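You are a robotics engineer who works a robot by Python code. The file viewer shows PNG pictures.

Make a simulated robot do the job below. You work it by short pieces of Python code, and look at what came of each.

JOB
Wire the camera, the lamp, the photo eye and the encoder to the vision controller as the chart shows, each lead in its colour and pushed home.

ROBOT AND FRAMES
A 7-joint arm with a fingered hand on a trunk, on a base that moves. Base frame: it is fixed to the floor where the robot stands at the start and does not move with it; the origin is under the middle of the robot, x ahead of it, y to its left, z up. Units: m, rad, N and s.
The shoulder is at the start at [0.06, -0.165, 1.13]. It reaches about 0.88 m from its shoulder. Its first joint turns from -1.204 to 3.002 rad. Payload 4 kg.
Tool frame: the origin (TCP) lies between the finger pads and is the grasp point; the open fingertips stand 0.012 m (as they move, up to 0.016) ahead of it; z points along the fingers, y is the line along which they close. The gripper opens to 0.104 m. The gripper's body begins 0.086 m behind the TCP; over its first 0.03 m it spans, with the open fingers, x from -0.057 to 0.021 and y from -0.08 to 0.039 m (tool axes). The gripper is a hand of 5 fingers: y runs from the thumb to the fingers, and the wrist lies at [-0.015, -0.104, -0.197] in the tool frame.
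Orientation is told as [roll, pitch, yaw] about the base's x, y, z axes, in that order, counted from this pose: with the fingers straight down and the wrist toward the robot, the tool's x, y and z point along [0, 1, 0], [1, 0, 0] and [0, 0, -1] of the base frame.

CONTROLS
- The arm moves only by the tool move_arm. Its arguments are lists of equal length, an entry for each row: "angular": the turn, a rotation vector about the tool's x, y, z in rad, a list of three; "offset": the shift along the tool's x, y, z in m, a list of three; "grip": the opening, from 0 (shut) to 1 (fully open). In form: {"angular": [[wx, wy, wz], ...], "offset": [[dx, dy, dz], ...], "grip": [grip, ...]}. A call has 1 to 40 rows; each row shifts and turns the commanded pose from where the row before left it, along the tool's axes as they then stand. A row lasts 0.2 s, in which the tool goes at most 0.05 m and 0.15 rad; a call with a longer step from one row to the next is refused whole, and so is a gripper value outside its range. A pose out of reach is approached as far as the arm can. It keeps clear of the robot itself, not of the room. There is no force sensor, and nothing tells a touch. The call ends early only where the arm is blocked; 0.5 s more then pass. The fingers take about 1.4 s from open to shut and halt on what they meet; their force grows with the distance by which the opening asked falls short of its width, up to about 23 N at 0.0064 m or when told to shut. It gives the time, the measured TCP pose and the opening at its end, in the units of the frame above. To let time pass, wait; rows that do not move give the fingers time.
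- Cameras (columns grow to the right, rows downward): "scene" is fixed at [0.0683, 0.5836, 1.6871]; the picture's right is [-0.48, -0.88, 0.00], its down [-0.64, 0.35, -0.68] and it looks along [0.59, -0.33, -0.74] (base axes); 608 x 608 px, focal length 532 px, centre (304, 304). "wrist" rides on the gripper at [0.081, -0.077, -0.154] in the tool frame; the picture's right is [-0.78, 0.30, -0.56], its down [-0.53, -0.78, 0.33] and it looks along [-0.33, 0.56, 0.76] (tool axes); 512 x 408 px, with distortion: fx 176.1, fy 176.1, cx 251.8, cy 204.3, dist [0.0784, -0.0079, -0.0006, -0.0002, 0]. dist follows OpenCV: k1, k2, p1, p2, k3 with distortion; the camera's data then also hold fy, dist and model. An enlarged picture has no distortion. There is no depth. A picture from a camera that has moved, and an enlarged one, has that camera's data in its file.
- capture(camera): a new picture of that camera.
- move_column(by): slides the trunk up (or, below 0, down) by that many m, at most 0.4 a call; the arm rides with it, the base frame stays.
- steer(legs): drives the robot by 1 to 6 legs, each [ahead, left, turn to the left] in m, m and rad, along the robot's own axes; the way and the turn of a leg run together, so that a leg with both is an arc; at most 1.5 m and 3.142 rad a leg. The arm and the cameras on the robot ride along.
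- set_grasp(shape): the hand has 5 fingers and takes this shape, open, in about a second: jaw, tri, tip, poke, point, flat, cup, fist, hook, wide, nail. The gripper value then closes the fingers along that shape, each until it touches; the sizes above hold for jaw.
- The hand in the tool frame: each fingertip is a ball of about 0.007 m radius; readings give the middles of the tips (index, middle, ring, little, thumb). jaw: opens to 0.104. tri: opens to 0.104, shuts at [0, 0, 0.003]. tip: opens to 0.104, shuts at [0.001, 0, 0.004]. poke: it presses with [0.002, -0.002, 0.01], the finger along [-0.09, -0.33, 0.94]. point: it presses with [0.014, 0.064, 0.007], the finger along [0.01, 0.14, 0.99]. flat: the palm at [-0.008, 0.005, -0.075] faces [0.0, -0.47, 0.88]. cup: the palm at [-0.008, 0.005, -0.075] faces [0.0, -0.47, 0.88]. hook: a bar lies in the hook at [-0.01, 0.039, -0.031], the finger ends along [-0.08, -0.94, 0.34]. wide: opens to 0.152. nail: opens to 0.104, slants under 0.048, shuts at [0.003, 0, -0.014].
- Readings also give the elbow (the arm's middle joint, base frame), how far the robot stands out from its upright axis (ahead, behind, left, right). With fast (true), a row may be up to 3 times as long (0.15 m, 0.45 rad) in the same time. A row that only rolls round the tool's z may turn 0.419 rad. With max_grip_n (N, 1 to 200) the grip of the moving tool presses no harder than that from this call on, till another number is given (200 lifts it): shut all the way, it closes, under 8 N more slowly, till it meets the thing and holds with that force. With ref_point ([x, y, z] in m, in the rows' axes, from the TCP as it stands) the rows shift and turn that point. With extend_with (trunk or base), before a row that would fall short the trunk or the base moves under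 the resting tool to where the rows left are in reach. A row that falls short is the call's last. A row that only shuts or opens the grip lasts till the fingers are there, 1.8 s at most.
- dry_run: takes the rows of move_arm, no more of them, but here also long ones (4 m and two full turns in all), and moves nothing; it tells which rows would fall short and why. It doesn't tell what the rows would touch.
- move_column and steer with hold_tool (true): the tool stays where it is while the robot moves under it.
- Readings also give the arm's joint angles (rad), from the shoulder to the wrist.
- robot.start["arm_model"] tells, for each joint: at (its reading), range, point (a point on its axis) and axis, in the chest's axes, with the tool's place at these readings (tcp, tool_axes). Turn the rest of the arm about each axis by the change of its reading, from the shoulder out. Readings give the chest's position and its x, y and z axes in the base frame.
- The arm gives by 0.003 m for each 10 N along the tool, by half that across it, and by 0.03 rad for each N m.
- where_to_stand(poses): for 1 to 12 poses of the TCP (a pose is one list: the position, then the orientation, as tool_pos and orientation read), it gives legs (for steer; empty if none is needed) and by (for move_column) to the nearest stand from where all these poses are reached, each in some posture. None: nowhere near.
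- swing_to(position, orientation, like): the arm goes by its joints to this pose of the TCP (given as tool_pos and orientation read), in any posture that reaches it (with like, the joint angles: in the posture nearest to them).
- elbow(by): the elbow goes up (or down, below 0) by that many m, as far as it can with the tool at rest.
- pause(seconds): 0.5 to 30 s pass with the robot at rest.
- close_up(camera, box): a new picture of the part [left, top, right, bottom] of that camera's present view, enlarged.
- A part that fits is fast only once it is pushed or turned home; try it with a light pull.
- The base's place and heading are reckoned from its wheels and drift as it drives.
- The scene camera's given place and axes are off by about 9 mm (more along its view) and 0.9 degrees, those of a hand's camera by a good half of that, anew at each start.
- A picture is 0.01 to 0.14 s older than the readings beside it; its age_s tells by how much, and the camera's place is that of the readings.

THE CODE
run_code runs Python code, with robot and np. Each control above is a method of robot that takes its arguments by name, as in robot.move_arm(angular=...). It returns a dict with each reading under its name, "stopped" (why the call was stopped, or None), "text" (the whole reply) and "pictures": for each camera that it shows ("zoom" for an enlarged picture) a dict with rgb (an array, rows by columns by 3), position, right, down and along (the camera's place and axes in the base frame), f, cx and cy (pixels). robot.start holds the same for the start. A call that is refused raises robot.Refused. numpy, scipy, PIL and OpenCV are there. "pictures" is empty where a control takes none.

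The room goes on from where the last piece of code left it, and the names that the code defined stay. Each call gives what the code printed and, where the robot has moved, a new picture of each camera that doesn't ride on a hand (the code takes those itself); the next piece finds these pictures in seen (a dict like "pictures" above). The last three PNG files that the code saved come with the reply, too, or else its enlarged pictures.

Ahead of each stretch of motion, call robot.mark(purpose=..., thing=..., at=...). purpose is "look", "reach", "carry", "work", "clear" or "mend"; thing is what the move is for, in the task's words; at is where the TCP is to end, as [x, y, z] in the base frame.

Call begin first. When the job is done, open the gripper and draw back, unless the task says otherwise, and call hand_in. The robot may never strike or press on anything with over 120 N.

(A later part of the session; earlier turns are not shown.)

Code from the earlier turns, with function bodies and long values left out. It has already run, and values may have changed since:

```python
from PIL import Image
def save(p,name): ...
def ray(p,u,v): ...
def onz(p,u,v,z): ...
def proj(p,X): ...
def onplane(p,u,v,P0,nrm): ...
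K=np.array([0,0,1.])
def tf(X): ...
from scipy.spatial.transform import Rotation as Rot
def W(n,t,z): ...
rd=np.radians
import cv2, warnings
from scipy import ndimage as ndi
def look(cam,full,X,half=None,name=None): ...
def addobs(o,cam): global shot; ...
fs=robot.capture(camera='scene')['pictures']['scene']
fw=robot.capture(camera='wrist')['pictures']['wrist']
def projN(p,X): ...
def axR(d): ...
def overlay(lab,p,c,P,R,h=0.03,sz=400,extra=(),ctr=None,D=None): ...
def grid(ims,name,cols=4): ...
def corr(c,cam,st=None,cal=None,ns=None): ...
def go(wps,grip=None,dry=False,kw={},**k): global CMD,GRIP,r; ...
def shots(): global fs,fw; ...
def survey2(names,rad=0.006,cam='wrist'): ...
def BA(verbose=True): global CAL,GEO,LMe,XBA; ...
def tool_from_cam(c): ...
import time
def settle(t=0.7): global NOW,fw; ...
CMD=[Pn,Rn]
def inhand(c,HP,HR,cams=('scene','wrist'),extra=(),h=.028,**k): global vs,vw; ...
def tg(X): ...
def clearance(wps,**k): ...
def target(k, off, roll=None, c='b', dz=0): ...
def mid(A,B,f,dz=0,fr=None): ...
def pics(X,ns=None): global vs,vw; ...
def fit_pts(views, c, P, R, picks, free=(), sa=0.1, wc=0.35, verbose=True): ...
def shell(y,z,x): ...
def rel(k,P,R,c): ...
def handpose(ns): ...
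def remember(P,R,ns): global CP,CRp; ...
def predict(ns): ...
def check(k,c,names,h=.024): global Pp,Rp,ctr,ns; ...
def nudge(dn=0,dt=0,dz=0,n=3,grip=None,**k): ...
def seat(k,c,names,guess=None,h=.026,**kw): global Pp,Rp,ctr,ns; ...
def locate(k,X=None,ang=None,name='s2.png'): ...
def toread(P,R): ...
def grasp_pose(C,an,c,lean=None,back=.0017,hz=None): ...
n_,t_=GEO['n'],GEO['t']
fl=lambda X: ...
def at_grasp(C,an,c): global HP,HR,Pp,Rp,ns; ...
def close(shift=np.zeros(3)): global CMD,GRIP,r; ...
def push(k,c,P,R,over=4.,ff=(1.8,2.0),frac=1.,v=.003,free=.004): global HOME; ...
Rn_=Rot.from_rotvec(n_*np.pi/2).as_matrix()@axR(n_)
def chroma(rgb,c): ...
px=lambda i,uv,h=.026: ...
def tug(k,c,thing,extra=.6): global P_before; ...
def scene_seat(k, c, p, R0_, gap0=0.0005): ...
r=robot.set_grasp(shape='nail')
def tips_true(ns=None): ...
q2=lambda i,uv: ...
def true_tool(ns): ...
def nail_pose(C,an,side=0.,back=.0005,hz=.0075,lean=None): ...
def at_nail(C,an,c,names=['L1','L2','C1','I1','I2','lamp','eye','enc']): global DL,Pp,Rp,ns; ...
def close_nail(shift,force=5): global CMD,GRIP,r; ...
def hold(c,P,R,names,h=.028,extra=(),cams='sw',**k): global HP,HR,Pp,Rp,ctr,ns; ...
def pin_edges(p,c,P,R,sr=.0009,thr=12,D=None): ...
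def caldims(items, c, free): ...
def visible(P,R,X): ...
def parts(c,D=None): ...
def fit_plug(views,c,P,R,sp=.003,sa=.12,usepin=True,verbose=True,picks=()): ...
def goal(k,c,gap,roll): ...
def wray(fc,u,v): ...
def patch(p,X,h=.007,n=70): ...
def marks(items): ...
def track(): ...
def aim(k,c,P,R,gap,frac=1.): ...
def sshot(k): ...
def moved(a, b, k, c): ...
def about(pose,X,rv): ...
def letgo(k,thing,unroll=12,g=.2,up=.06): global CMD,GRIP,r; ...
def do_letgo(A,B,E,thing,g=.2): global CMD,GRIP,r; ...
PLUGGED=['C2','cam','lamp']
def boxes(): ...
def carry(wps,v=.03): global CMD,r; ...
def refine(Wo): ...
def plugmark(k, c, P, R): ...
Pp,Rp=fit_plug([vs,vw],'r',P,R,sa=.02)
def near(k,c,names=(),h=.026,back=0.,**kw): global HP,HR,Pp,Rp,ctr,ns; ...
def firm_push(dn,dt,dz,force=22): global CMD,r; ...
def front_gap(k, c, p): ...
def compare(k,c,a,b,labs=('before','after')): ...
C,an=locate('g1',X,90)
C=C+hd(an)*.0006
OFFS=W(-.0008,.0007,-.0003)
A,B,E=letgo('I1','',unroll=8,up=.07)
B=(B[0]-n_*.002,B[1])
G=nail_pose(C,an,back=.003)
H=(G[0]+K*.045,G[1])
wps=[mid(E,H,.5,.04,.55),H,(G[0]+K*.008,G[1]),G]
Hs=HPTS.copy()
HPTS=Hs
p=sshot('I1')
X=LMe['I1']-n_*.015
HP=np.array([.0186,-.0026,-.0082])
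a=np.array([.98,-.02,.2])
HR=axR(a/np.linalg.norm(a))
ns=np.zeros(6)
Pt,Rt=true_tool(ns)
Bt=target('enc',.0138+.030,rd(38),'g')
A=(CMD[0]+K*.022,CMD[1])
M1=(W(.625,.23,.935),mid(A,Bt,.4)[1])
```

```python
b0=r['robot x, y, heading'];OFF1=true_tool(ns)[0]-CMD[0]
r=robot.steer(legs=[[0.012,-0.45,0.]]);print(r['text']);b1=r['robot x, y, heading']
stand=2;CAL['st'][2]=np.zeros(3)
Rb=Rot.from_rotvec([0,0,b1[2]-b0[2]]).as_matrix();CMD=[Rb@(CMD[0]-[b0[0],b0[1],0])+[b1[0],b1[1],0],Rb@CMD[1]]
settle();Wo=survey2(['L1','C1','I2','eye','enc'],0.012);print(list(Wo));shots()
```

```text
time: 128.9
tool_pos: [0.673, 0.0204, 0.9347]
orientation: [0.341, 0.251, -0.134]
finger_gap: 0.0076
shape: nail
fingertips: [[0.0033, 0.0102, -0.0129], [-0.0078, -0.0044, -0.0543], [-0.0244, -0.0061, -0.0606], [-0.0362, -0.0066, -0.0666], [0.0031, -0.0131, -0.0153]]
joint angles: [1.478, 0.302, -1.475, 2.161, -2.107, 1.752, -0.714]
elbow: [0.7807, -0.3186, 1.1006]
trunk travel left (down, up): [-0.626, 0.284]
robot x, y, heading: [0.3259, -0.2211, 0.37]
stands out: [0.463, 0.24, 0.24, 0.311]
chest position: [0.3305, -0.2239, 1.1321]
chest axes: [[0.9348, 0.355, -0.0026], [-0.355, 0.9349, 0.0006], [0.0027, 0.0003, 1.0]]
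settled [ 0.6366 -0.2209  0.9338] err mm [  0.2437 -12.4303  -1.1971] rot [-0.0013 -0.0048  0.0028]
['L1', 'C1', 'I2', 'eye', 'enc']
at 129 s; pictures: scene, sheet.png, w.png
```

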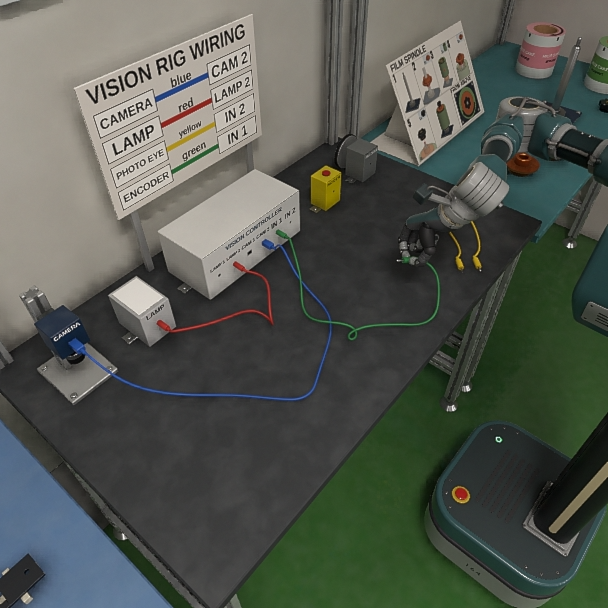

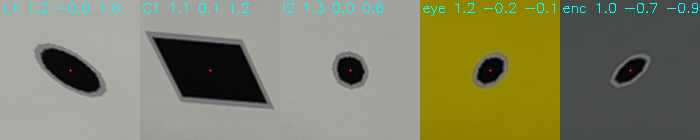

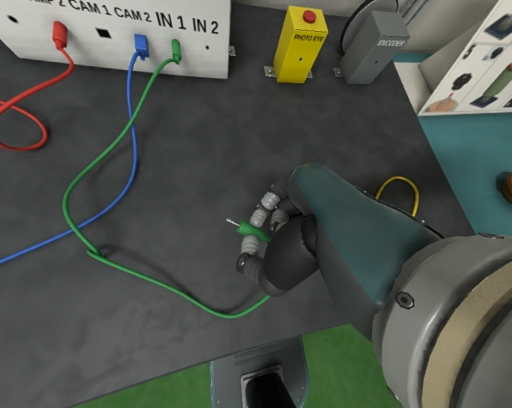

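```python
addobs(Wo,'wrist');BA();n_,t_=GEO['n'],GEO['t'];PC2=(LMe['C2']-n_*.00027+t_*.0002,Rn_)
ns=refine(Wo);Pt,Rt=true_tool(ns);Pr,Rr=toread(Pt,Rt)
CMD=[Pr-OFF1,Rot.from_rotvec(-W(-.0008,-.003,.005)).as_matrix()@Rr];print(tf(CMD[0]))
fc=corr(fw,'wrist',ns=ns);sc2=corr(fs,'scene')
for nm,a,b in[('sign front-left foot',(417,166),(420,112))]:
    d=wray(fc,*b);o1,d1=ray(sc2,*a);M=np.array([d,-d1]).T;l=np.linalg.lstsq(M,o1-fc['position'],rcond=None)[0];X=fc['position']+d*l[0];print(nm,tf(X),np.linalg.norm(X-o1-d1*l[1]))
print([tf(onplane(sc2,*uv,X,t_)) for uv in[(388,65),(385,140)]])
hold('g',None,None,['L1','C1','I2','eye','enc'],sa=.05)
```

```text
wrist [ 0.0044  0.004  -0.0016  0.0056 -0.0011  0.0075] +- [0.0005 0.0007 0.0013 0.0015 0.0011 0.0019]
scene [ 0.0015 -0.0014 -0.001  -0.0012 -0.0092  0.0051]
stands {0: array([0.0004, 0.0005, 0.0052]), 2: array([-0.0002,  0.0018, -0.0039])}
yaw 21.477725326945095 zt 0.8531 +- 0.0009 pitch 0.04608465936099113 dn [-0.0002 -0.0004 -0.0001 -0.0001] rms 0.3027054523530196 tips [-2.5192  0.8254 -3.0312  0.3262  0.5391 -2.2822 -2.7168  0.9547 -2.7986 -0.0541]
{'L1': array([0.9376, 0.0309, 0.9024]), 'L2': array([ 0.9383, -0.0151,  0.9024]), 'C1': array([ 0.9389, -0.0612,  0.9024]), 'C2': array([ 0.9396, -0.1073,  0.9024]), 'I1': array([ 0.9403, -0.1534,  0.9024]), 'I2': array([ 0.941 , -0.1995,  0.9024]), 'eye': array([ 0.9432, -0.3644,  0.8976]), 'enc': array([ 0.9453, -0.5243,  0.8977]), 'lamp': array([0.9351, 0.1962, 0.8975]), 'cam': array([0.9328, 0.3564, 0.9907]), 'b1': array([0.7254, 0.0832, 0.8604]), 'b2': array([0.6853, 0.0865, 0.8604]), 'g1': array([0.581 , 0.369 , 0.8591]), 'g2': array([0.5401, 0.3711, 0.8591]), 'r1': array([0.7018, 0.2712, 0.8591]), 'r2': array([0.6687, 0.2931, 0.8591]), 'y1': array([ 0.5836, -0.3721,  0.8591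]), 'y2': array([ 0.5551, -0.4007,  0.8591])}
bad []
last noise [ 0.0184  0.1084 -0.0824  0.1772  0.3335 -1.0172]
refine ['L1', 'C1', 'I2', 'eye', 'enc'] [-0.0303  0.3095 -0.1439  0.0186  0.1646 -1.4034] res 0.5
[ 0.6375 -0.2202  0.9337]
sign front-left foot [ 0.8865 -0.6836  0.8364] 0.004380324067370845
[array([ 1.0221, -0.6816,  1.0852]), array([ 1.0057, -0.6818,  0.874 ])]
refine ['L1', 'C1', 'I2', 'eye', 'enc'] [-0.0472  0.3126 -0.1442 -0.0116  0.1624 -1.3863] res 0.5
fit pts [85, 218] [45, 63] med 0.102 shift mm [-0.2807  0.2956  1.672 ] turn deg [ 0.0003  1.4466 -0.6836]
in tool: face [ 0.0181 -0.005  -0.0125] axis [ 0.9893 -0.0166  0.1446] centre [ 0.0051 -0.0048 -0.0144] true-cmd [-0.9584 -0.3925 -0.0834]
at 129 s; pictures: sheet.png, w.png, s1.png
```

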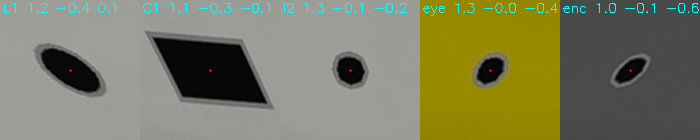

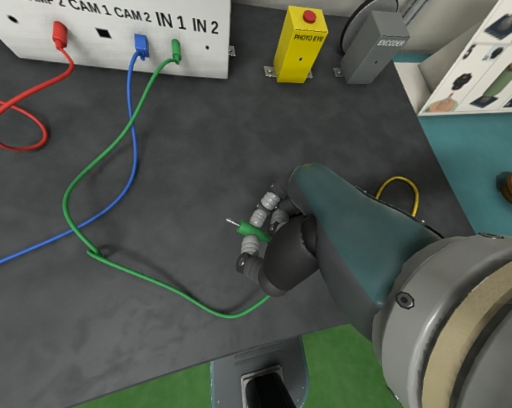

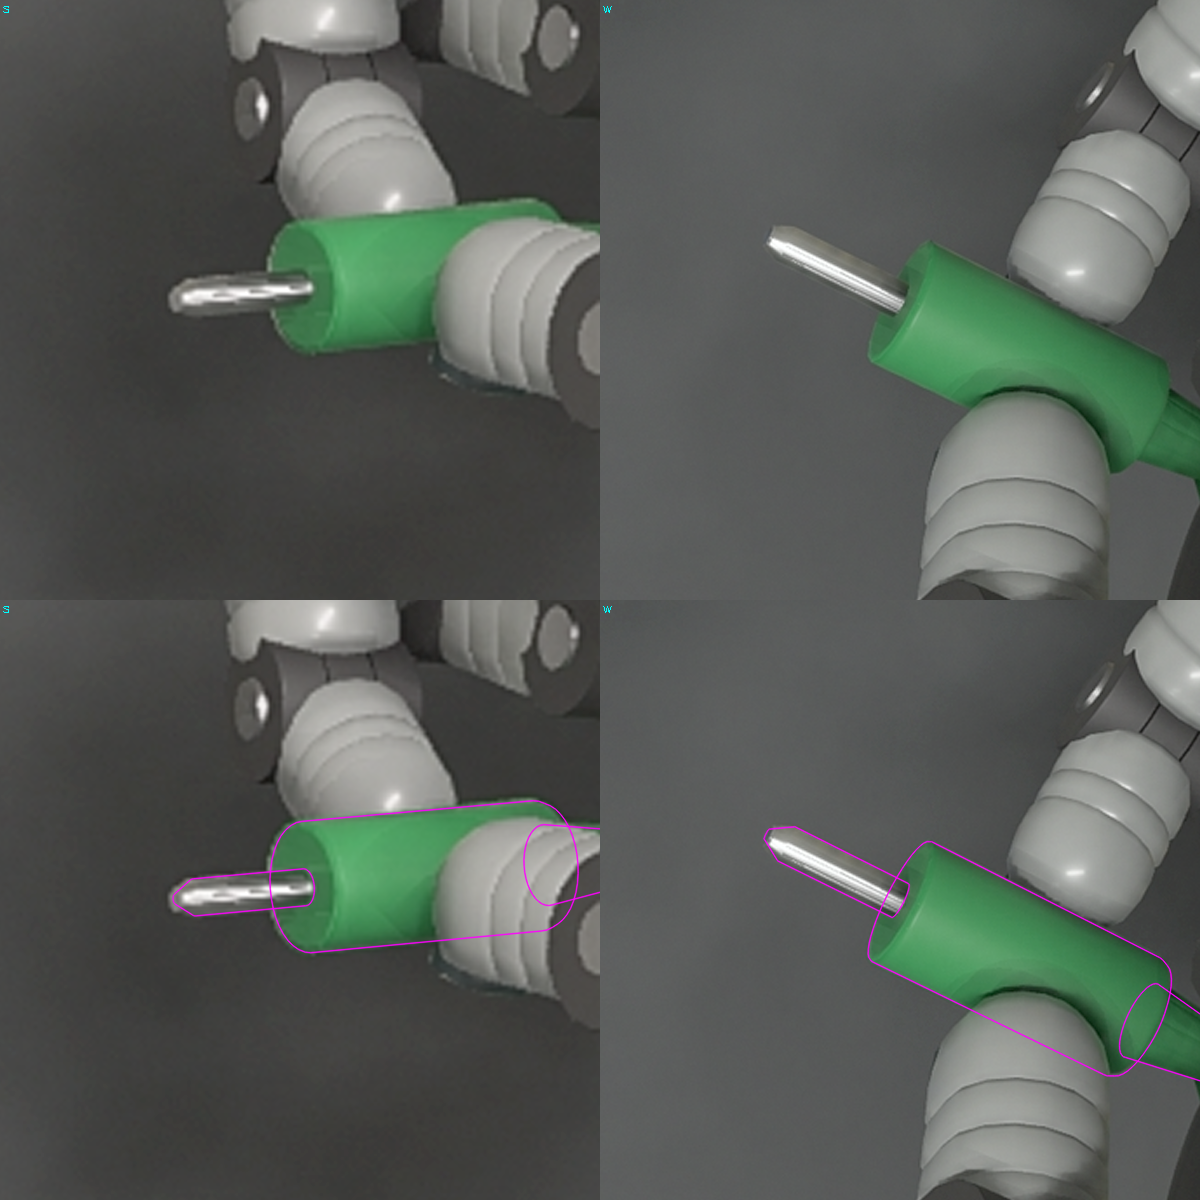

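```python
import inspect
src=inspect.getsource(BA).replace("o=least_squares(f,np.zeros(nx),x_scale=.001,loss='soft_l1',f_scale=2.,max_nfev=25)","o=least_squares(f,np.zeros(nx),method='lm',max_nfev=nx*8);print('lin',o.cost,o.status);o=least_squares(f,o.x,x_scale=.001,loss='soft_l1',f_scale=2.,max_nfev=15);print('rob',o.cost,o.status);XBA=o.x")
exec(src)
t0=time.time();BA();print(time.time()-t0)
```

```text
lin 12.080641721767702 2
rob 11.548296864136022 2
wrist [ 0.004   0.0032  0.0023  0.0062 -0.0013  0.0073] +- [0.0004 0.0005 0.0009 0.0014 0.001  0.0018]
scene [ 0.0009  0.0001  0.0028 -0.0007 -0.0108  0.0058]
stands {0: array([0.0007, 0.0025, 0.0057]), 2: array([ 0.0005,  0.0049, -0.0059])}
yaw 21.471707879215405 zt 0.8501 +- 0.0006 pitch 0.0460208818266639 dn [-0.0001 -0.0001 -0.0001 -0.0001] rms 0.26210756525251677 tips [-0.0243 -0.0933 -0.9499 -0.3578  1.1466 -0.239  -0.069   0.2729 -0.6042 -0.5436]
{'L1': array([0.9402, 0.0314, 0.8998]), 'L2': array([ 0.9409, -0.0146,  0.8998]), 'C1': array([ 0.9416, -0.0606,  0.8998]), 'C2': array([ 0.9422, -0.1066,  0.8998]), 'I1': array([ 0.9429, -0.1527,  0.8998]), 'I2': array([ 0.9436, -0.1987,  0.8998]), 'eye': array([ 0.9459, -0.3635,  0.8949]), 'enc': array([ 0.9481, -0.5234,  0.8949]), 'lamp': array([0.9378, 0.1965, 0.8949]), 'cam': array([0.9355, 0.3566, 0.988 ]), 'b1': array([0.7284, 0.0835, 0.8574]), 'b2': array([0.6883, 0.0868, 0.8574]), 'g1': array([0.5838, 0.3692, 0.8561]), 'g2': array([0.5429, 0.3713, 0.8561]), 'r1': array([0.7047, 0.2715, 0.8561]), 'r2': array([0.6716, 0.2933, 0.8561]), 'y1': array([ 0.5867, -0.3713,  0.8561]), 'y2': array([ 0.5583, -0.3998,  0.8561])}
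bad []
last noise [ 0.0013  0.0118  0.0886  0.0933 -0.2559 -0.112 ]
4.100942611694336
at 129 s; pictures: none, as the robot has not moved
```

```python
n_,t_=GEO['n'],GEO['t']
shots()
print(OFF1*1e3,OFFS*1e3, 'PC2' in globals() and PC2)
ns=refine(survey2(['L1','C1','I2','eye','enc']))
print('cmd now',tf(CMD[0]),'true->read',tf(toread(*true_tool(ns))[0]), 'read',tf(tool_from_cam(fw)[0]))
print('rot true-cmd',tf(Rot.from_matrix(toread(*true_tool(ns))[1]@CMD[1].T).as_rotvec()))
print(HP,HR[:,0])
```

```text
[-0.7425 -0.7032 -0.0841] [-0.9954  0.373  -0.3   ] (array([0.9168, 0.231 , 0.9024]), array([[ 0.9306,  0.    ,  0.3661],
       [ 0.3661,  0.    , -0.9306],
       [-0.    ,  1.    ,  0.    ]]))
refine ['L1', 'C1', 'I2', 'eye', 'enc'] [ 0.0252  0.0064  0.1088  0.0735 -0.1926 -0.0739] res 0.3
cmd now [ 0.6375 -0.2202  0.9337] true->read [ 0.6366 -0.2209  0.9339] read [ 0.6366 -0.2209  0.9338]
rot true-cmd [-0.0009 -0.0034  0.0063]
[ 0.0181 -0.005  -0.0125] [ 0.9893 -0.0166  0.1446]
at 129 s; pictures: w.png, sheet.png
```

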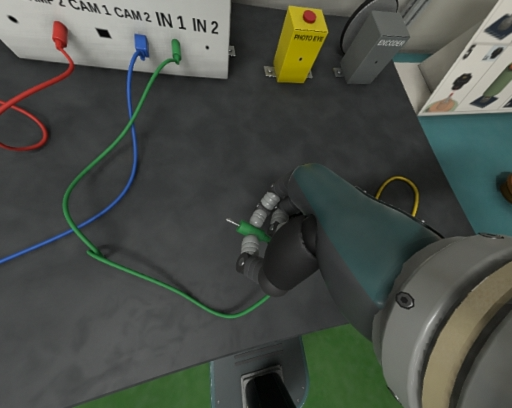

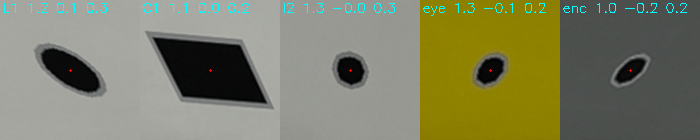

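```python
Pt,Rt=true_tool(ns)
P0=Pt+Rt@np.array([.0185,-.0026,-.0085]);R0=Rt@HR
hold('g',P0,R0,['L1','C1','I2','eye','enc'])
OFFS=toread(*true_tool(ns))[0]-CMD[0];print(tf(OFFS)*1e3)
```

```text
refine ['L1', 'C1', 'I2', 'eye', 'enc'] [ 0.0231  0.0068  0.1099  0.0737 -0.1921 -0.0765] res 0.3
fit pts [86, 213] [45, 63] med 0.091 shift mm [-0.2291 -1.3899  0.7681] turn deg [ 0.0001  0.0231 -0.1069]
in tool: face [ 0.0175 -0.0024 -0.0098] axis [ 0.9894 -0.0184  0.1442] centre [ 0.0045 -0.0021 -0.0117] true-cmd [-0.8843 -0.6881  0.1789]
[-0.8843 -0.6881  0.1789]
at 129 s; pictures: sheet.png, w.png, s1.png
```

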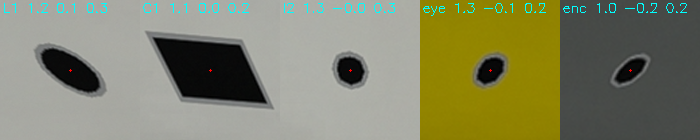

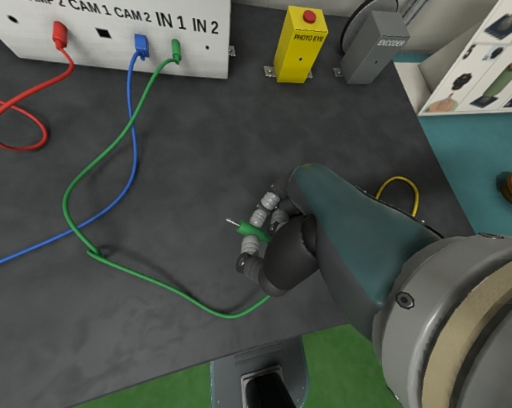

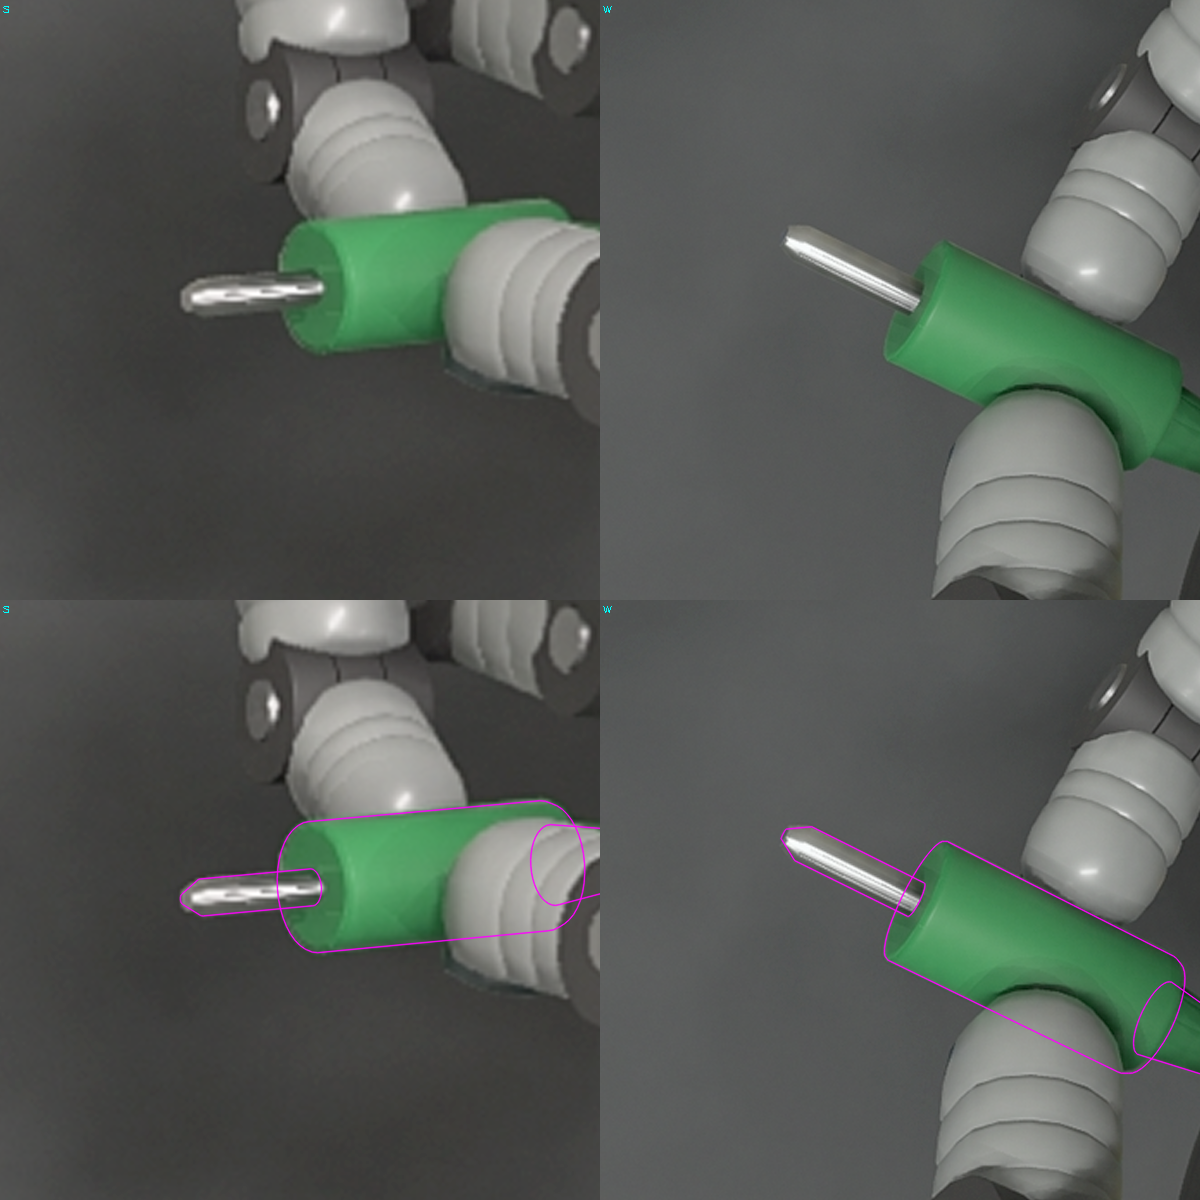

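```python
save(fs,'s.png')
for ro in (30,38,45,52):
    Gs=goal('enc','g',.030,rd(ro));Gi=goal('enc','g',-.014,rd(ro))
    w1=(W(.74,-.30,.94),mid(CMD,Gs,.5)[1]);w2=(W(.82,-.46,.93),mid(CMD,Gs,.9)[1])
    print(ro,tf(Gs[0]));clearance([w1,w2,Gs,Gi]);go([w1,w2,Gs,Gi],dry=True)
    for nm,p in (('wrist',[-0.015,-0.104,-0.197]),('cam',[0.081,-0.077,-0.154])): print(nm,tf(Gi[0]+Gi[1]@p),end=' ')
    print()
print(boxes())
```

```text
30 [ 0.8908 -0.5196  0.8831]
{'enc': (0.0022, 14, 13), 'table': (0.0338, 12, 0)}
15 rows every row is in reach
fingertips at the last pose, as now bent (base frame): [[1.065, -0.167, 0.891], [1.052, -0.18, 0.932], [1.035, -0.187, 0.937], [1.025, -0.192, 0.942], [1.058, -0.149, 0.905]]
wrist [ 0.8935 -0.5252  1.1024] cam [ 0.9944 -0.5338  1.0632] 
38 [ 0.8907 -0.518   0.8838]
{'enc': (0.0022, 14, 13), 'table': (0.0308, 12, 3)}
15 rows every row is in reach
fingertips at the last pose, as now bent (base frame): [[1.065, -0.166, 0.89], [1.054, -0.184, 0.93], [1.038, -0.192, 0.935], [1.028, -0.198, 0.939], [1.058, -0.15, 0.906]]
wrist [ 0.8941 -0.5541  1.1002] cam [ 0.9949 -0.5571  1.0599] 
45 [ 0.8907 -0.5167  0.8846]
{'enc': (0.0021, 14, 13), 'table': (0.0249, 14, 4)}
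15 rows every row is in reach
fingertips at the last pose, as now bent (base frame): [[1.064, -0.165, 0.889], [1.055, -0.188, 0.926], [1.039, -0.196, 0.931], [1.029, -0.202, 0.935], [1.058, -0.152, 0.906]]
wrist [ 0.8946 -0.5789  1.095 ] cam [ 0.9953 -0.577   1.0543] 
52 [ 0.8907 -0.5156  0.8856]
{'enc': (0.002, 14, 13), 'table': (0.019, 12, 4)}
15 rows every row is in reach
fingertips at the last pose, as now bent (base frame): [[1.064, -0.164, 0.888], [1.057, -0.191, 0.923], [1.041, -0.2, 0.928], [1.031, -0.206, 0.931], [1.059, -0.153, 0.907]]
wrist [ 0.8951 -0.6029  1.0868] cam [ 0.9957 -0.596   1.0464] 
{'ctrl': ([np.float64(0.9405976957867176), np.float64(-0.24826179821561611), np.float64(0.8500903227928819)], [np.float64(1.0905976957867176), np.float64(0.05384261091770338), np.float64(0.9680903227928819)]), 'lamp': ([np.float64(0.9405976957867176), np.float64(0.14897609295319564), np.float64(0.8500903227928819)], [np.float64(1.0255976957867177), np.float64(0.21697609295319564), np.float64(0.9550903227928819)]), 'eye': ([np.float64(0.9405976957867176), np.float64(-0.4071428267497803), np.float64(0.8500903227928819)], [np.float64(0.9955976957867176), np.float64(-0.34714282674978025), np.float64(0.9500903227928819)]), 'enc': ([np.float64(0.9405976957867176), np.float64(-0.572012395003454), np.float64(0.8500903227928819)], [np.float64(1.0505976957867176), np.float64(-0.487012395003454), np.float64(0.9500903227928819)]), 'cam': ([np.float64(0.9405976957867176), np.float64(0.31404215510583827), np.float64(0.9100903227928818)], [np.float64(1.0605976957867176), np.float64(0.3720421551058383), np.float64(1.0350903227928818)]), 'table': ([0.5, -0.68, 0.8], [1.15, 0.46, np.float64(0.8500903227928819)]), 'plugC2': ([np.float64(0.9045976957867176), np.float64(-0.1272200345622883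), np.float64(0.8938012280514502)], [np.float64(0.9405976957867176), np.float64(-0.1132200345622883), np.float64(0.9058012280514502)]), 'plugcam': ([np.float64(0.9045041482698692), np.float64(0.3360421551058383), np.float64(0.9820429132193483)], [np.float64(0.9405041482698693), np.float64(0.3500421551058383), np.float64(0.9940429132193483)]), 'pluglamp': ([np.float64(0.9045273708654862), np.float64(0.17597609295319563), np.float64(0.8888594215860032)], [np.float64(0.9405273708654862), np.float64(0.18997609295319565), np.float64(0.9008594215860032)]), 'plugL2': ([np.float64(0.9045976957867177), np.float64(-0.035178270908960516), np.float64(0.8938012280514502)], [np.float64(0.9405976957867177), np.float64(-0.021178270908960514), np.float64(0.9058012280514502)]), 'plugI1': ([np.float64(0.9045976957867176), np.float64(-0.17324091638895217), np.float64(0.8938012280514502)], [np.float64(0.9405976957867176), np.float64(-0.15924091638895216), np.float64(0.9058012280514502)])}
at 129 s; pictures: scene, s.png
```

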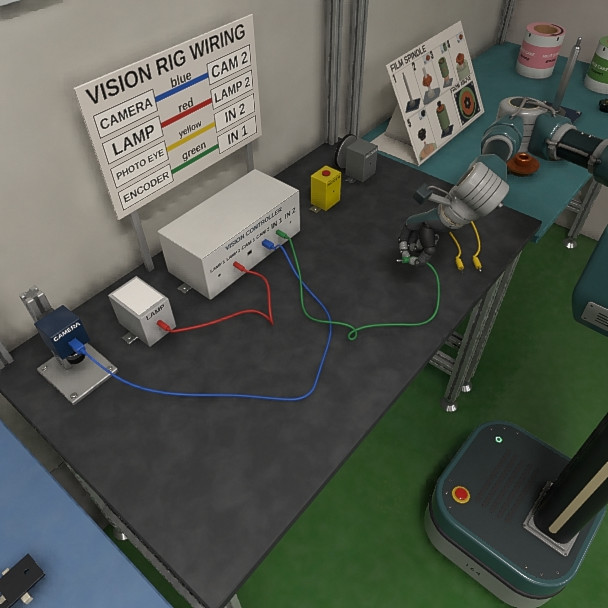

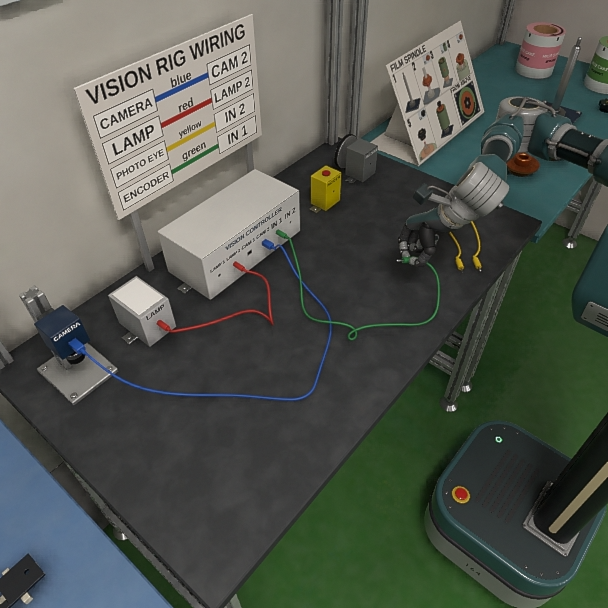

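```python
ROLL=rd(40)
Gs=goal('enc','g',.030,ROLL)
w1=(W(.735,-.31,.94),mid(CMD,Gs,.5)[1]);w2=(W(.825,-.465,.925),mid(CMD,Gs,.9)[1])
robot.mark(purpose='carry',thing='green lead plug to the encoder',at=fl(Gs[0]))
go([w1,w2,Gs],v=.03);settle()
hold('g',None,None,['I2','eye','enc']);rel('enc',Pp,Rp,'g')
```

```text
t 133.5 stop None tcp [ 0.8908 -0.5159  0.8851] err mm [0.0729 1.7322 1.0696] rot [ 0.2424 -0.0966 -0.2255] gap 0.0076 
  q [1.351, 0.684, -1.26, 1.218, -1.806, 1.553, -0.988] idx [0.0033, 0.0102, -0.0129] th [0.0031, -0.0131, -0.0153] chest z 1.1299
settled [ 0.8916 -0.5168  0.8851] err mm [0.8483 0.8788 1.1131] rot [-0.007 -0.002  0.003]
refine [] [0. 0. 0. 0. 0. 0.] res 0.0
fit pts [59, 184] [51, 51] med 0.136 shift mm [-0.1015  0.1534 -0.0024] turn deg [ 0.      0.8355 -0.6779]
in tool: face [ 0.0174 -0.0026 -0.0099] axis [ 0.9911 -0.0303  0.1298] centre [ 0.0044 -0.0022 -0.0116] true-cmd [0.8483 0.8788 1.1131]
tip-socket mm [-28.3418   1.8477   1.5353] face-socket [-42.1388   1.8083   1.2511] axis [0.9998 0.0029 0.0206] z-axis [ 0.0141  0.635  -0.7724]
at 133 s; pictures: scene, sheet.png, w.png, s1.png
```

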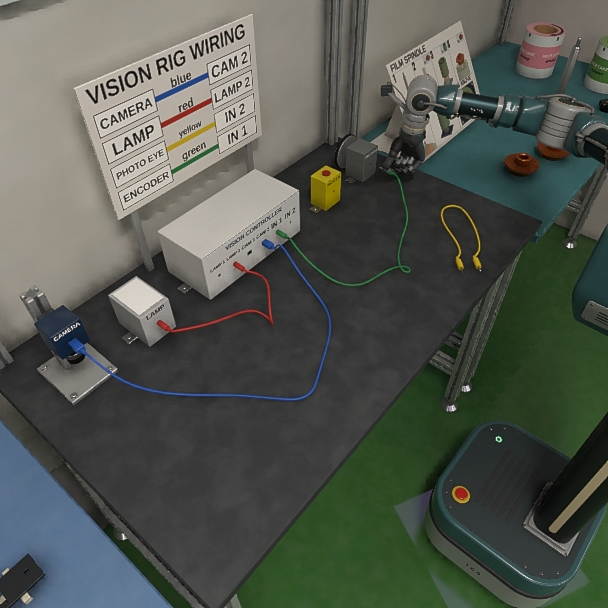

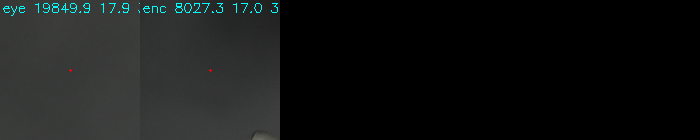

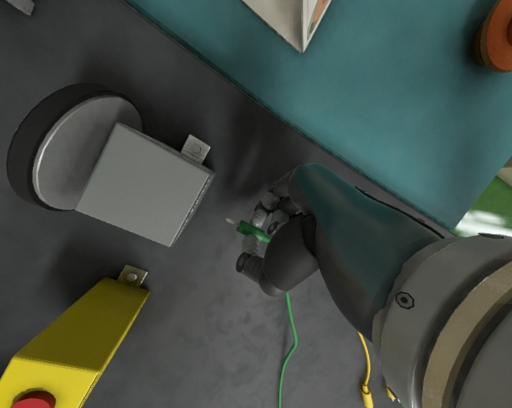

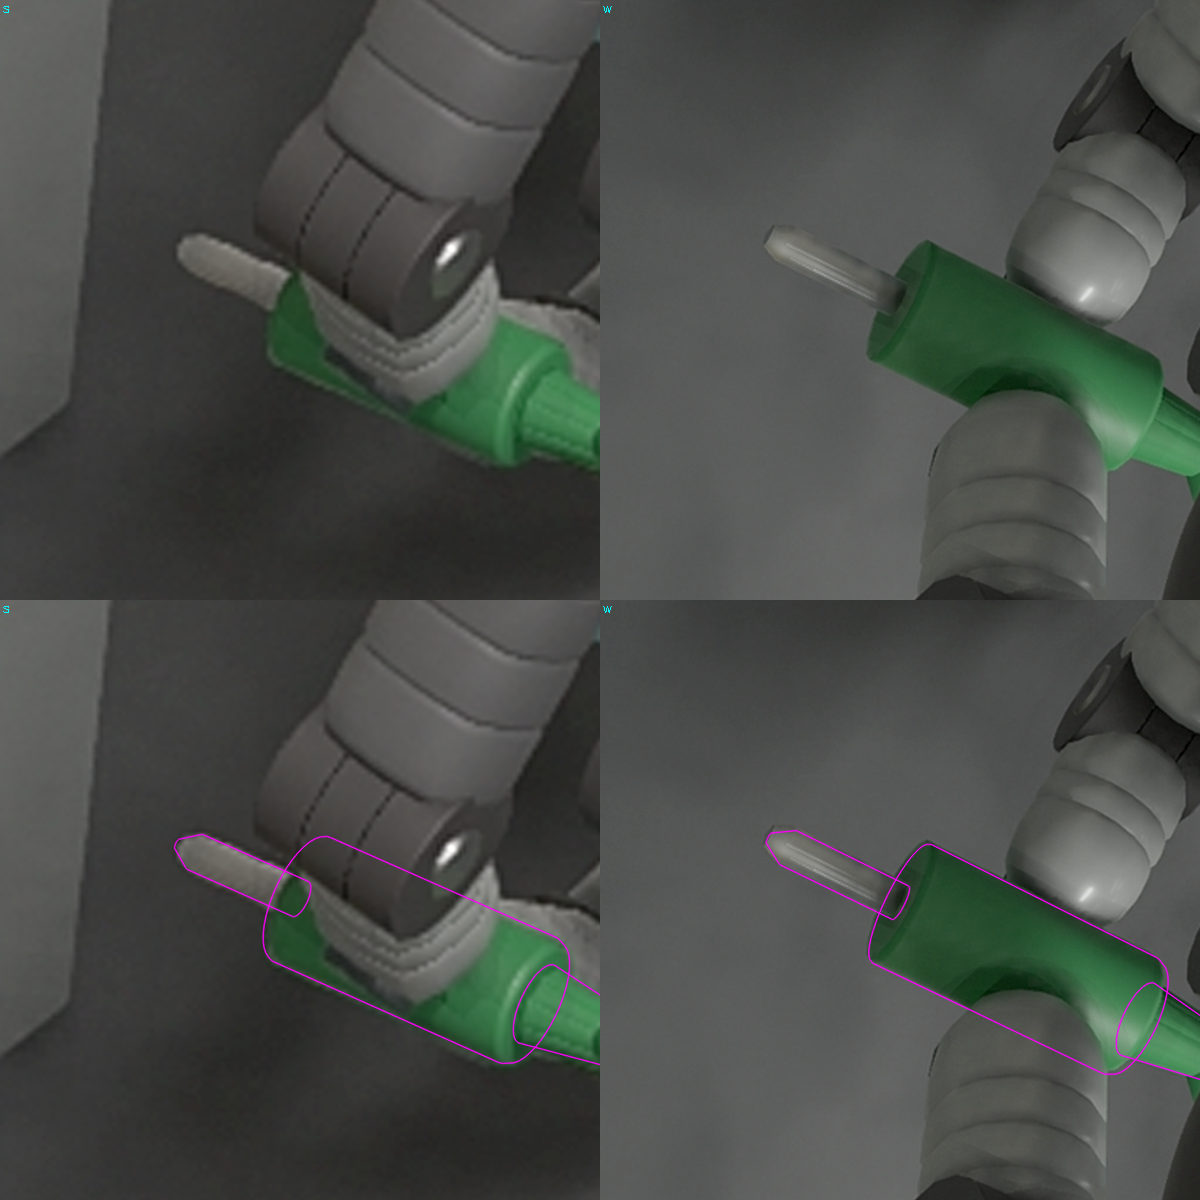

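```python
a=robot.close_up(camera='scene',box=[305,125,405,225])['pictures']['zoom']
b=robot.close_up(camera='wrist',box=[70,100,280,310])['pictures']['zoom']
save(a,'a.png');save(b,'b.png');print(a['rgb'].shape,b['rgb'].shape)
```

```text
(608, 608, 3) (410, 512, 3)
at 133 s; pictures: a.png, b.png
```

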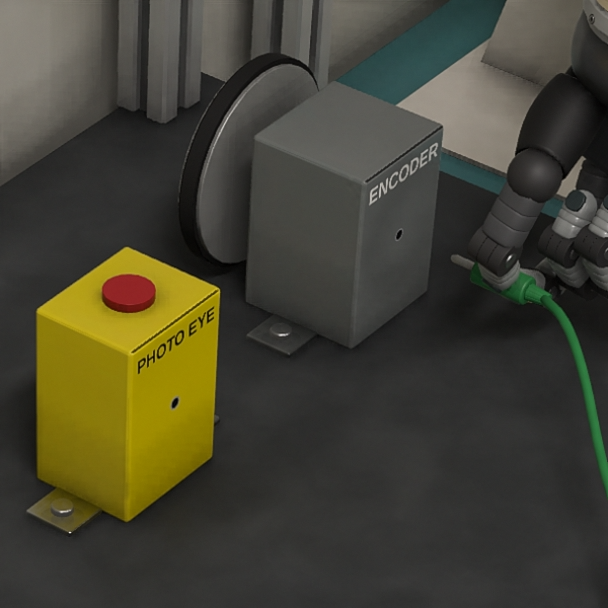

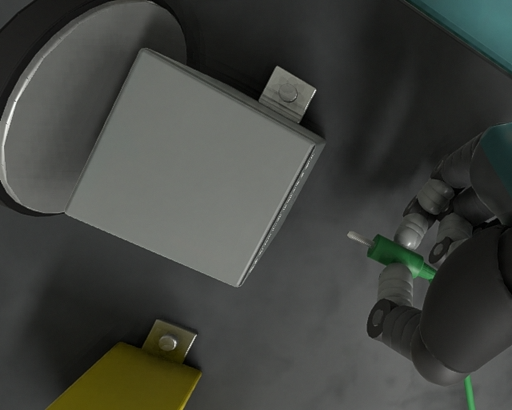

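```python
ac=corr(a,'scene');bc=corr(b,'wrist')
for z in (.002,.004,.006):
    z=GEO['zt']+z
    eL=tg(onz(ac,280,328,z));yL=tg(onz(ac,62,506,z));eR=tg(onz(bc,289,93,z));yR=tg(onz(bc,168,342,z))
    print('enc L',(eL-tg(LMe['enc']))*1e3,'R',(eR-tg(LMe['enc']))*1e3,'eye L',(yL-tg(LMe['eye']))*1e3,'R',(yR-tg(LMe['eye']))*1e3)
print(proj(ac,LMe['enc']),proj(ac,LMe['eye']))
for z in (.94,.945,.95):
    print(z,[np.round((tg(onz(ac,*uv,z))-tg(LMe['enc']))[:2]*1e3,1) for uv in((255,137),(334,82),(443,125),(362,182))])
    print(z,[np.round((tg(onz(bc,*uv,z))-tg(LMe['enc']))[:2]*1e3,1) for uv in((65,212),(143,48),(326,141),(241,288))])
Image.fromarray(np.hstack([overlay('s',ac,None,LMe['enc'],Rp,h=.045,sz=700,ctr=LMe['enc']),overlay('s',ac,None,LMe['enc'],Rp,h=.045,sz=700,ctr=LMe['enc']+t_*.02+n_*.01-K*.02)])).save('s1.png')
```

```text
enc L [ 34.1004  37.4568 -42.7869] R [ 31.3643 -43.1143 -42.7869] eye L [ 27.9506  39.1388 -42.7633] R [ 26.9561 -41.4258 -42.7633]
enc L [ 32.4269  39.8957 -40.7869] R [ 31.0203 -43.047  -40.7869] eye L [ 26.2918  41.1897 -40.7633] R [ 26.6539 -42.9109 -40.7633]
enc L [ 30.7534  42.3345 -38.7869] R [ 30.6762 -42.9798 -38.7869] eye L [ 24.6329  43.2407 -38.7633] R [ 26.3517 -44.396  -38.7633]
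(np.float64(399.05453716300144), np.float64(234.70768711283722)) (np.float64(174.9186190388887), np.float64(402.9399934546552))
0.94 [array([53.4, 37.2]), array([ 53.4, -20.4]), array([ -3.7, -21.2]), array([-2.8, 37.2])]
0.94 [array([57.3, 25.2]), array([ 57.4, -30.3]), array([ -0.7, -32.6]), array([ 1. , 25.3])]
0.945 [array([48.6, 44. ]), array([ 48.6, -13.2]), array([ -8.2, -13.9]), array([-7.2, 44.1])]
0.945 [array([54.7, 22.6]), array([ 54.8, -30.5]), array([ -0.9, -32.7]), array([ 0.8, 22.8])]
0.95 [array([43.8, 50.8]), array([43.8, -6. ]), array([-12.6,  -6.7]), array([-11.6,  50.9])]
0.95 [array([52.2, 20.1]), array([ 52.2, -30.8]), array([ -1. , -32.9]), array([ 0.6, 20.2])]
at 133 s; pictures: s1.png
```

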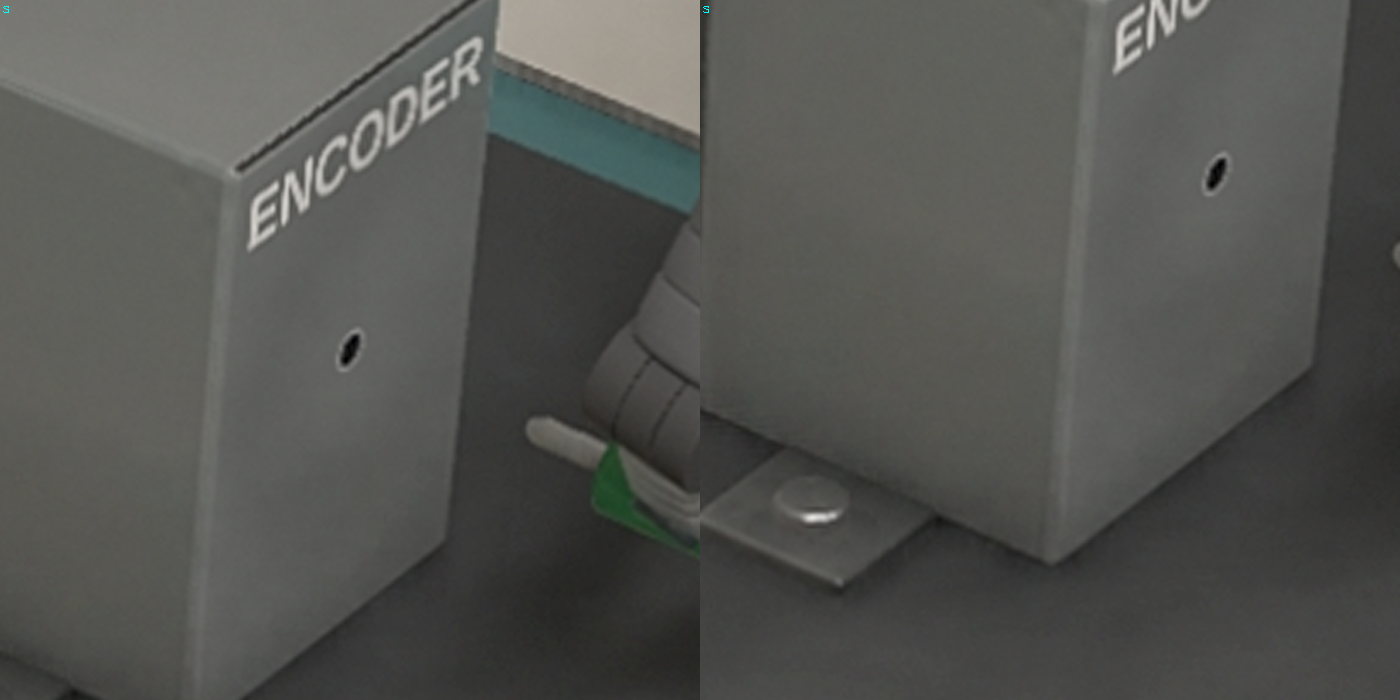

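```python
def rect(p,X,h=.02,n=480,lab=''):
    g=np.linspace(-h,h,n);a_,b_=np.meshgrid(g,g);Q=X-a_.reshape(-1,1)*t_-b_.reshape(-1,1)*n_;uv=projN(p,Q)-.5
    im=np.stack([ndi.map_coordinates(p['rgb'][...,i].astype(np.float32),[uv[:,1],uv[:,0]],order=3,mode='nearest').reshape(n,n) for i in range(3)],-1)
    im=np.clip(im,0,255);im=(255*(im/255)**.6).astype(np.uint8).copy()
    for j in range(0,n+1,int(round(n*.005/(2*h)))):
        for i in range(0,n+1,int(round(n*.005/(2*h)))): cv2.drawMarker(im,(i,j),(0,255,255),cv2.MARKER_CROSS,3,1)
    cv2.drawMarker(im,(n//2,n//2),(255,0,0),cv2.MARKER_CROSS,11,1);cv2.putText(im,lab,(2,12),0,.45,(0,255,255),1);return im
def BL(k,s,z=.002): 
    X=LMe[k]+n_*{'enc':.030,'eye':.025}[k]+t_*s*.042;X[2]=GEO['zt']+z;return X
shots();ims=[]
for k in('enc','eye'):
    X=BL(k,1);ims.append(rect(corr(look('scene',corr(fs,'scene'),X),'scene'),X,lab=k+' L scene'))
for k in('enc','eye'):
    X=BL(k,-1);ims.append(rect(corr(look('wrist',corr(fw,'wrist'),X),'wrist'),X,lab=k+' R wrist'))
grid(ims,'s1.png',2)
```

```text
at 133 s; pictures: w.png, s1.png
```

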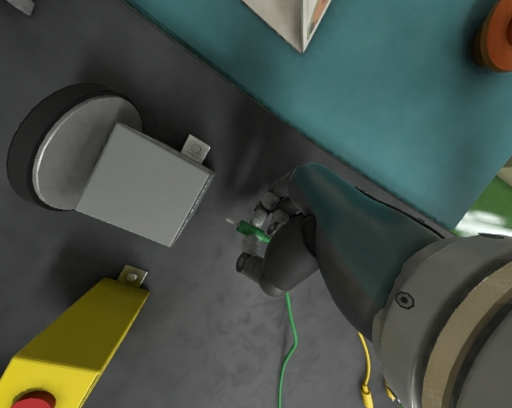

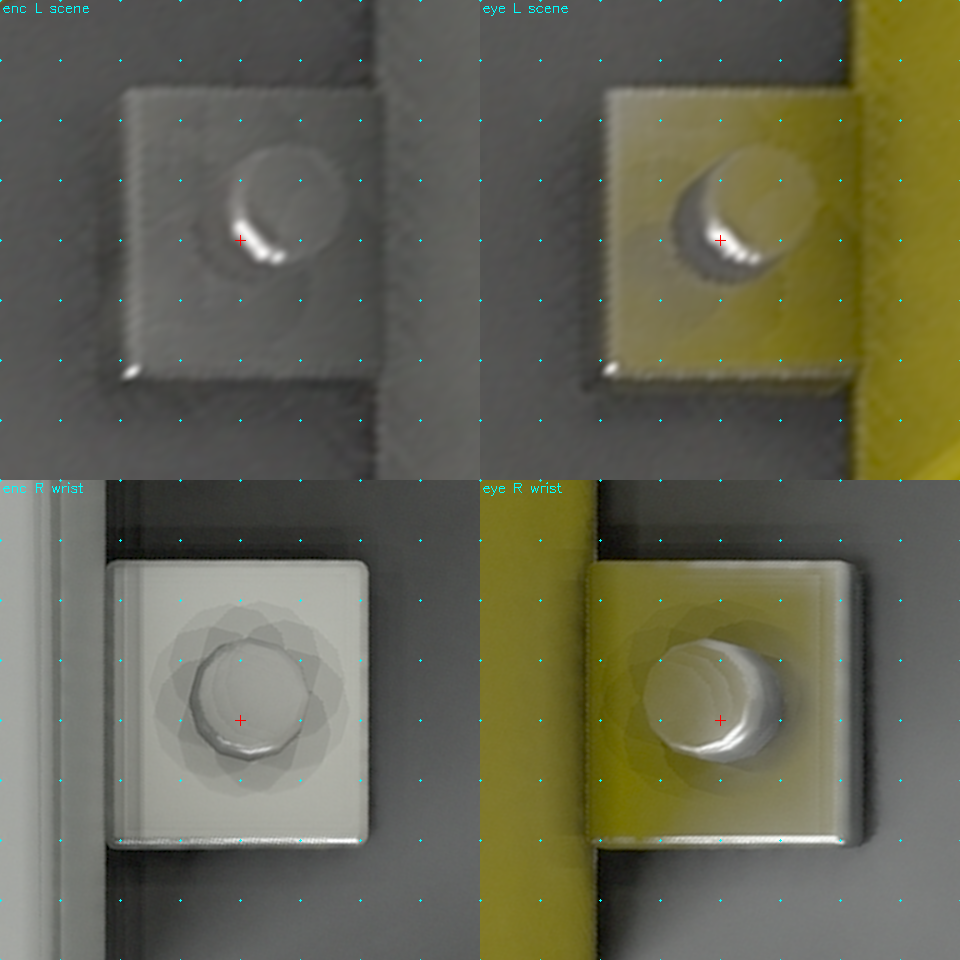

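```python
ns=np.r_[-n_*.0011+t_*.00085,0,0,0]
P,R=predict(ns);ctr=P.copy();pics(ctr,ns)
rel('enc',P,R,'g')
Pp,Rp=fit_plug([vs,vw],'g',P,R,sa=.05);remember(Pp,Rp,ns);rel('enc',Pp,Rp,'g')
Pt,Rt=true_tool(ns);HP=Rt.T@(Pp-Pt);HR=Rt.T@Rp;print(HP,HR[:,0])
marks([BL('enc',-1,.003),BL('eye',-1,.003),((29,11),GEO['zt']+.002)][:2])
grid([overlay(n2,v_,'g',Pp,Rp,h=.028,sz=600,ctr=ctr) for n2,v_ in(('s',vs),('w',vw))],'s1.png',2)
```

```text
tip-socket mm [-29.4367   2.7043   1.5353] face-socket [-43.2337   2.6648   1.2511] axis [0.9998 0.0029 0.0206] z-axis [ 0.0141  0.635  -0.7724]
fit pts [66, 198] [51, 60] med 0.134 shift mm [ 0.2337 -0.1695  0.531 ] turn deg [-0.      0.0102  0.1366]
tip-socket mm [-29.2046   2.4787   2.0292] face-socket [-43.0021   2.4662   1.7641] axis [0.9998 0.0009 0.0192] z-axis [ 0.0143  0.635  -0.7724]
[ 0.0177 -0.0028 -0.0103] [ 0.9912 -0.0279  0.1296]
at 133 s; pictures: w.png, marks.png, s1.png
```

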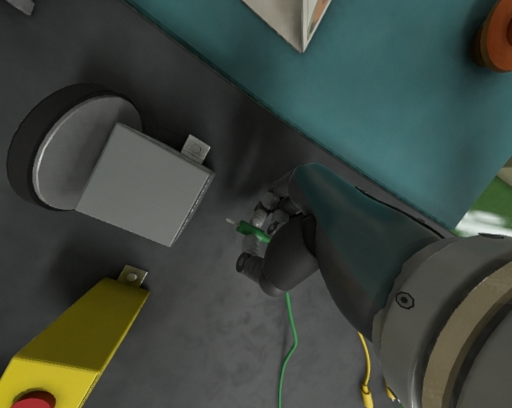

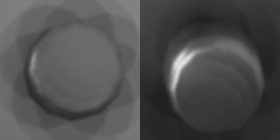

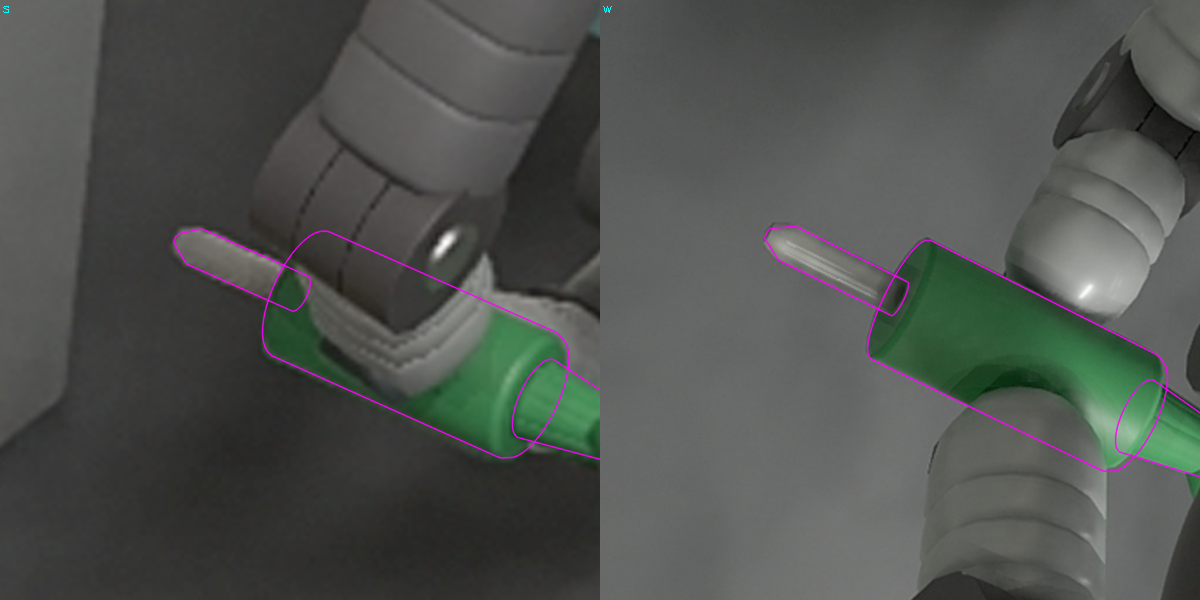

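```python
A=aim('enc','g',Pp,Rp,.003,.85)
robot.mark(purpose='carry',thing='green lead plug to the encoder',at=fl(A[0]))
go([A],v=.008);settle();near('enc','g')
```

```text
t 134.8 stop None tcp [ 0.9177 -0.5176  0.8846] err mm [0.9355 1.9533 2.1088] rot [ 0.2402 -0.0956 -0.2257] gap 0.0076 
  q [1.379, 0.595, -1.265, 1.03, -1.805, 1.552, -1.086] idx [0.0033, 0.0102, -0.0129] th [0.0031, -0.0131, -0.0153] chest z 1.1299
settled [ 0.9176 -0.5191  0.884 ] err mm [0.8068 0.4293 1.54  ] rot [-0.0025 -0.0004  0.0041]
lost _m0 0.679293
_m1 0.96 [ 0.2789 -0.2021]; refine ['_m1'] [-0.2062  0.0195  0.071   0.0709  0.225   0.1402] res 0.1
predicted: tip-socket mm [-2.1515 -1.2096  0.4345] face-socket [-15.9515  -1.2277   0.4182] axis [1.     0.0013 0.0012] z-axis [ 0.0001  0.6386 -0.7695]
fit pts [68, 183] [28, 27] med 0.168 shift mm [-0.3269  0.217  -0.7708] turn deg [ 0.0001  0.308  -0.1102]
tip-socket mm [-2.4758 -1.0406 -0.1916] face-socket [-16.2755  -1.0317  -0.282 ] axis [ 1.     -0.0006  0.0065] z-axis [ 0.0055  0.6386 -0.7695]
in tool: face [ 0.0173 -0.0025 -0.0097] axis [ 0.9918 -0.0299  0.1243] true-cmd [0.5821 0.5369 1.6292]
at 135 s; pictures: scene, w.png, s1.png
```

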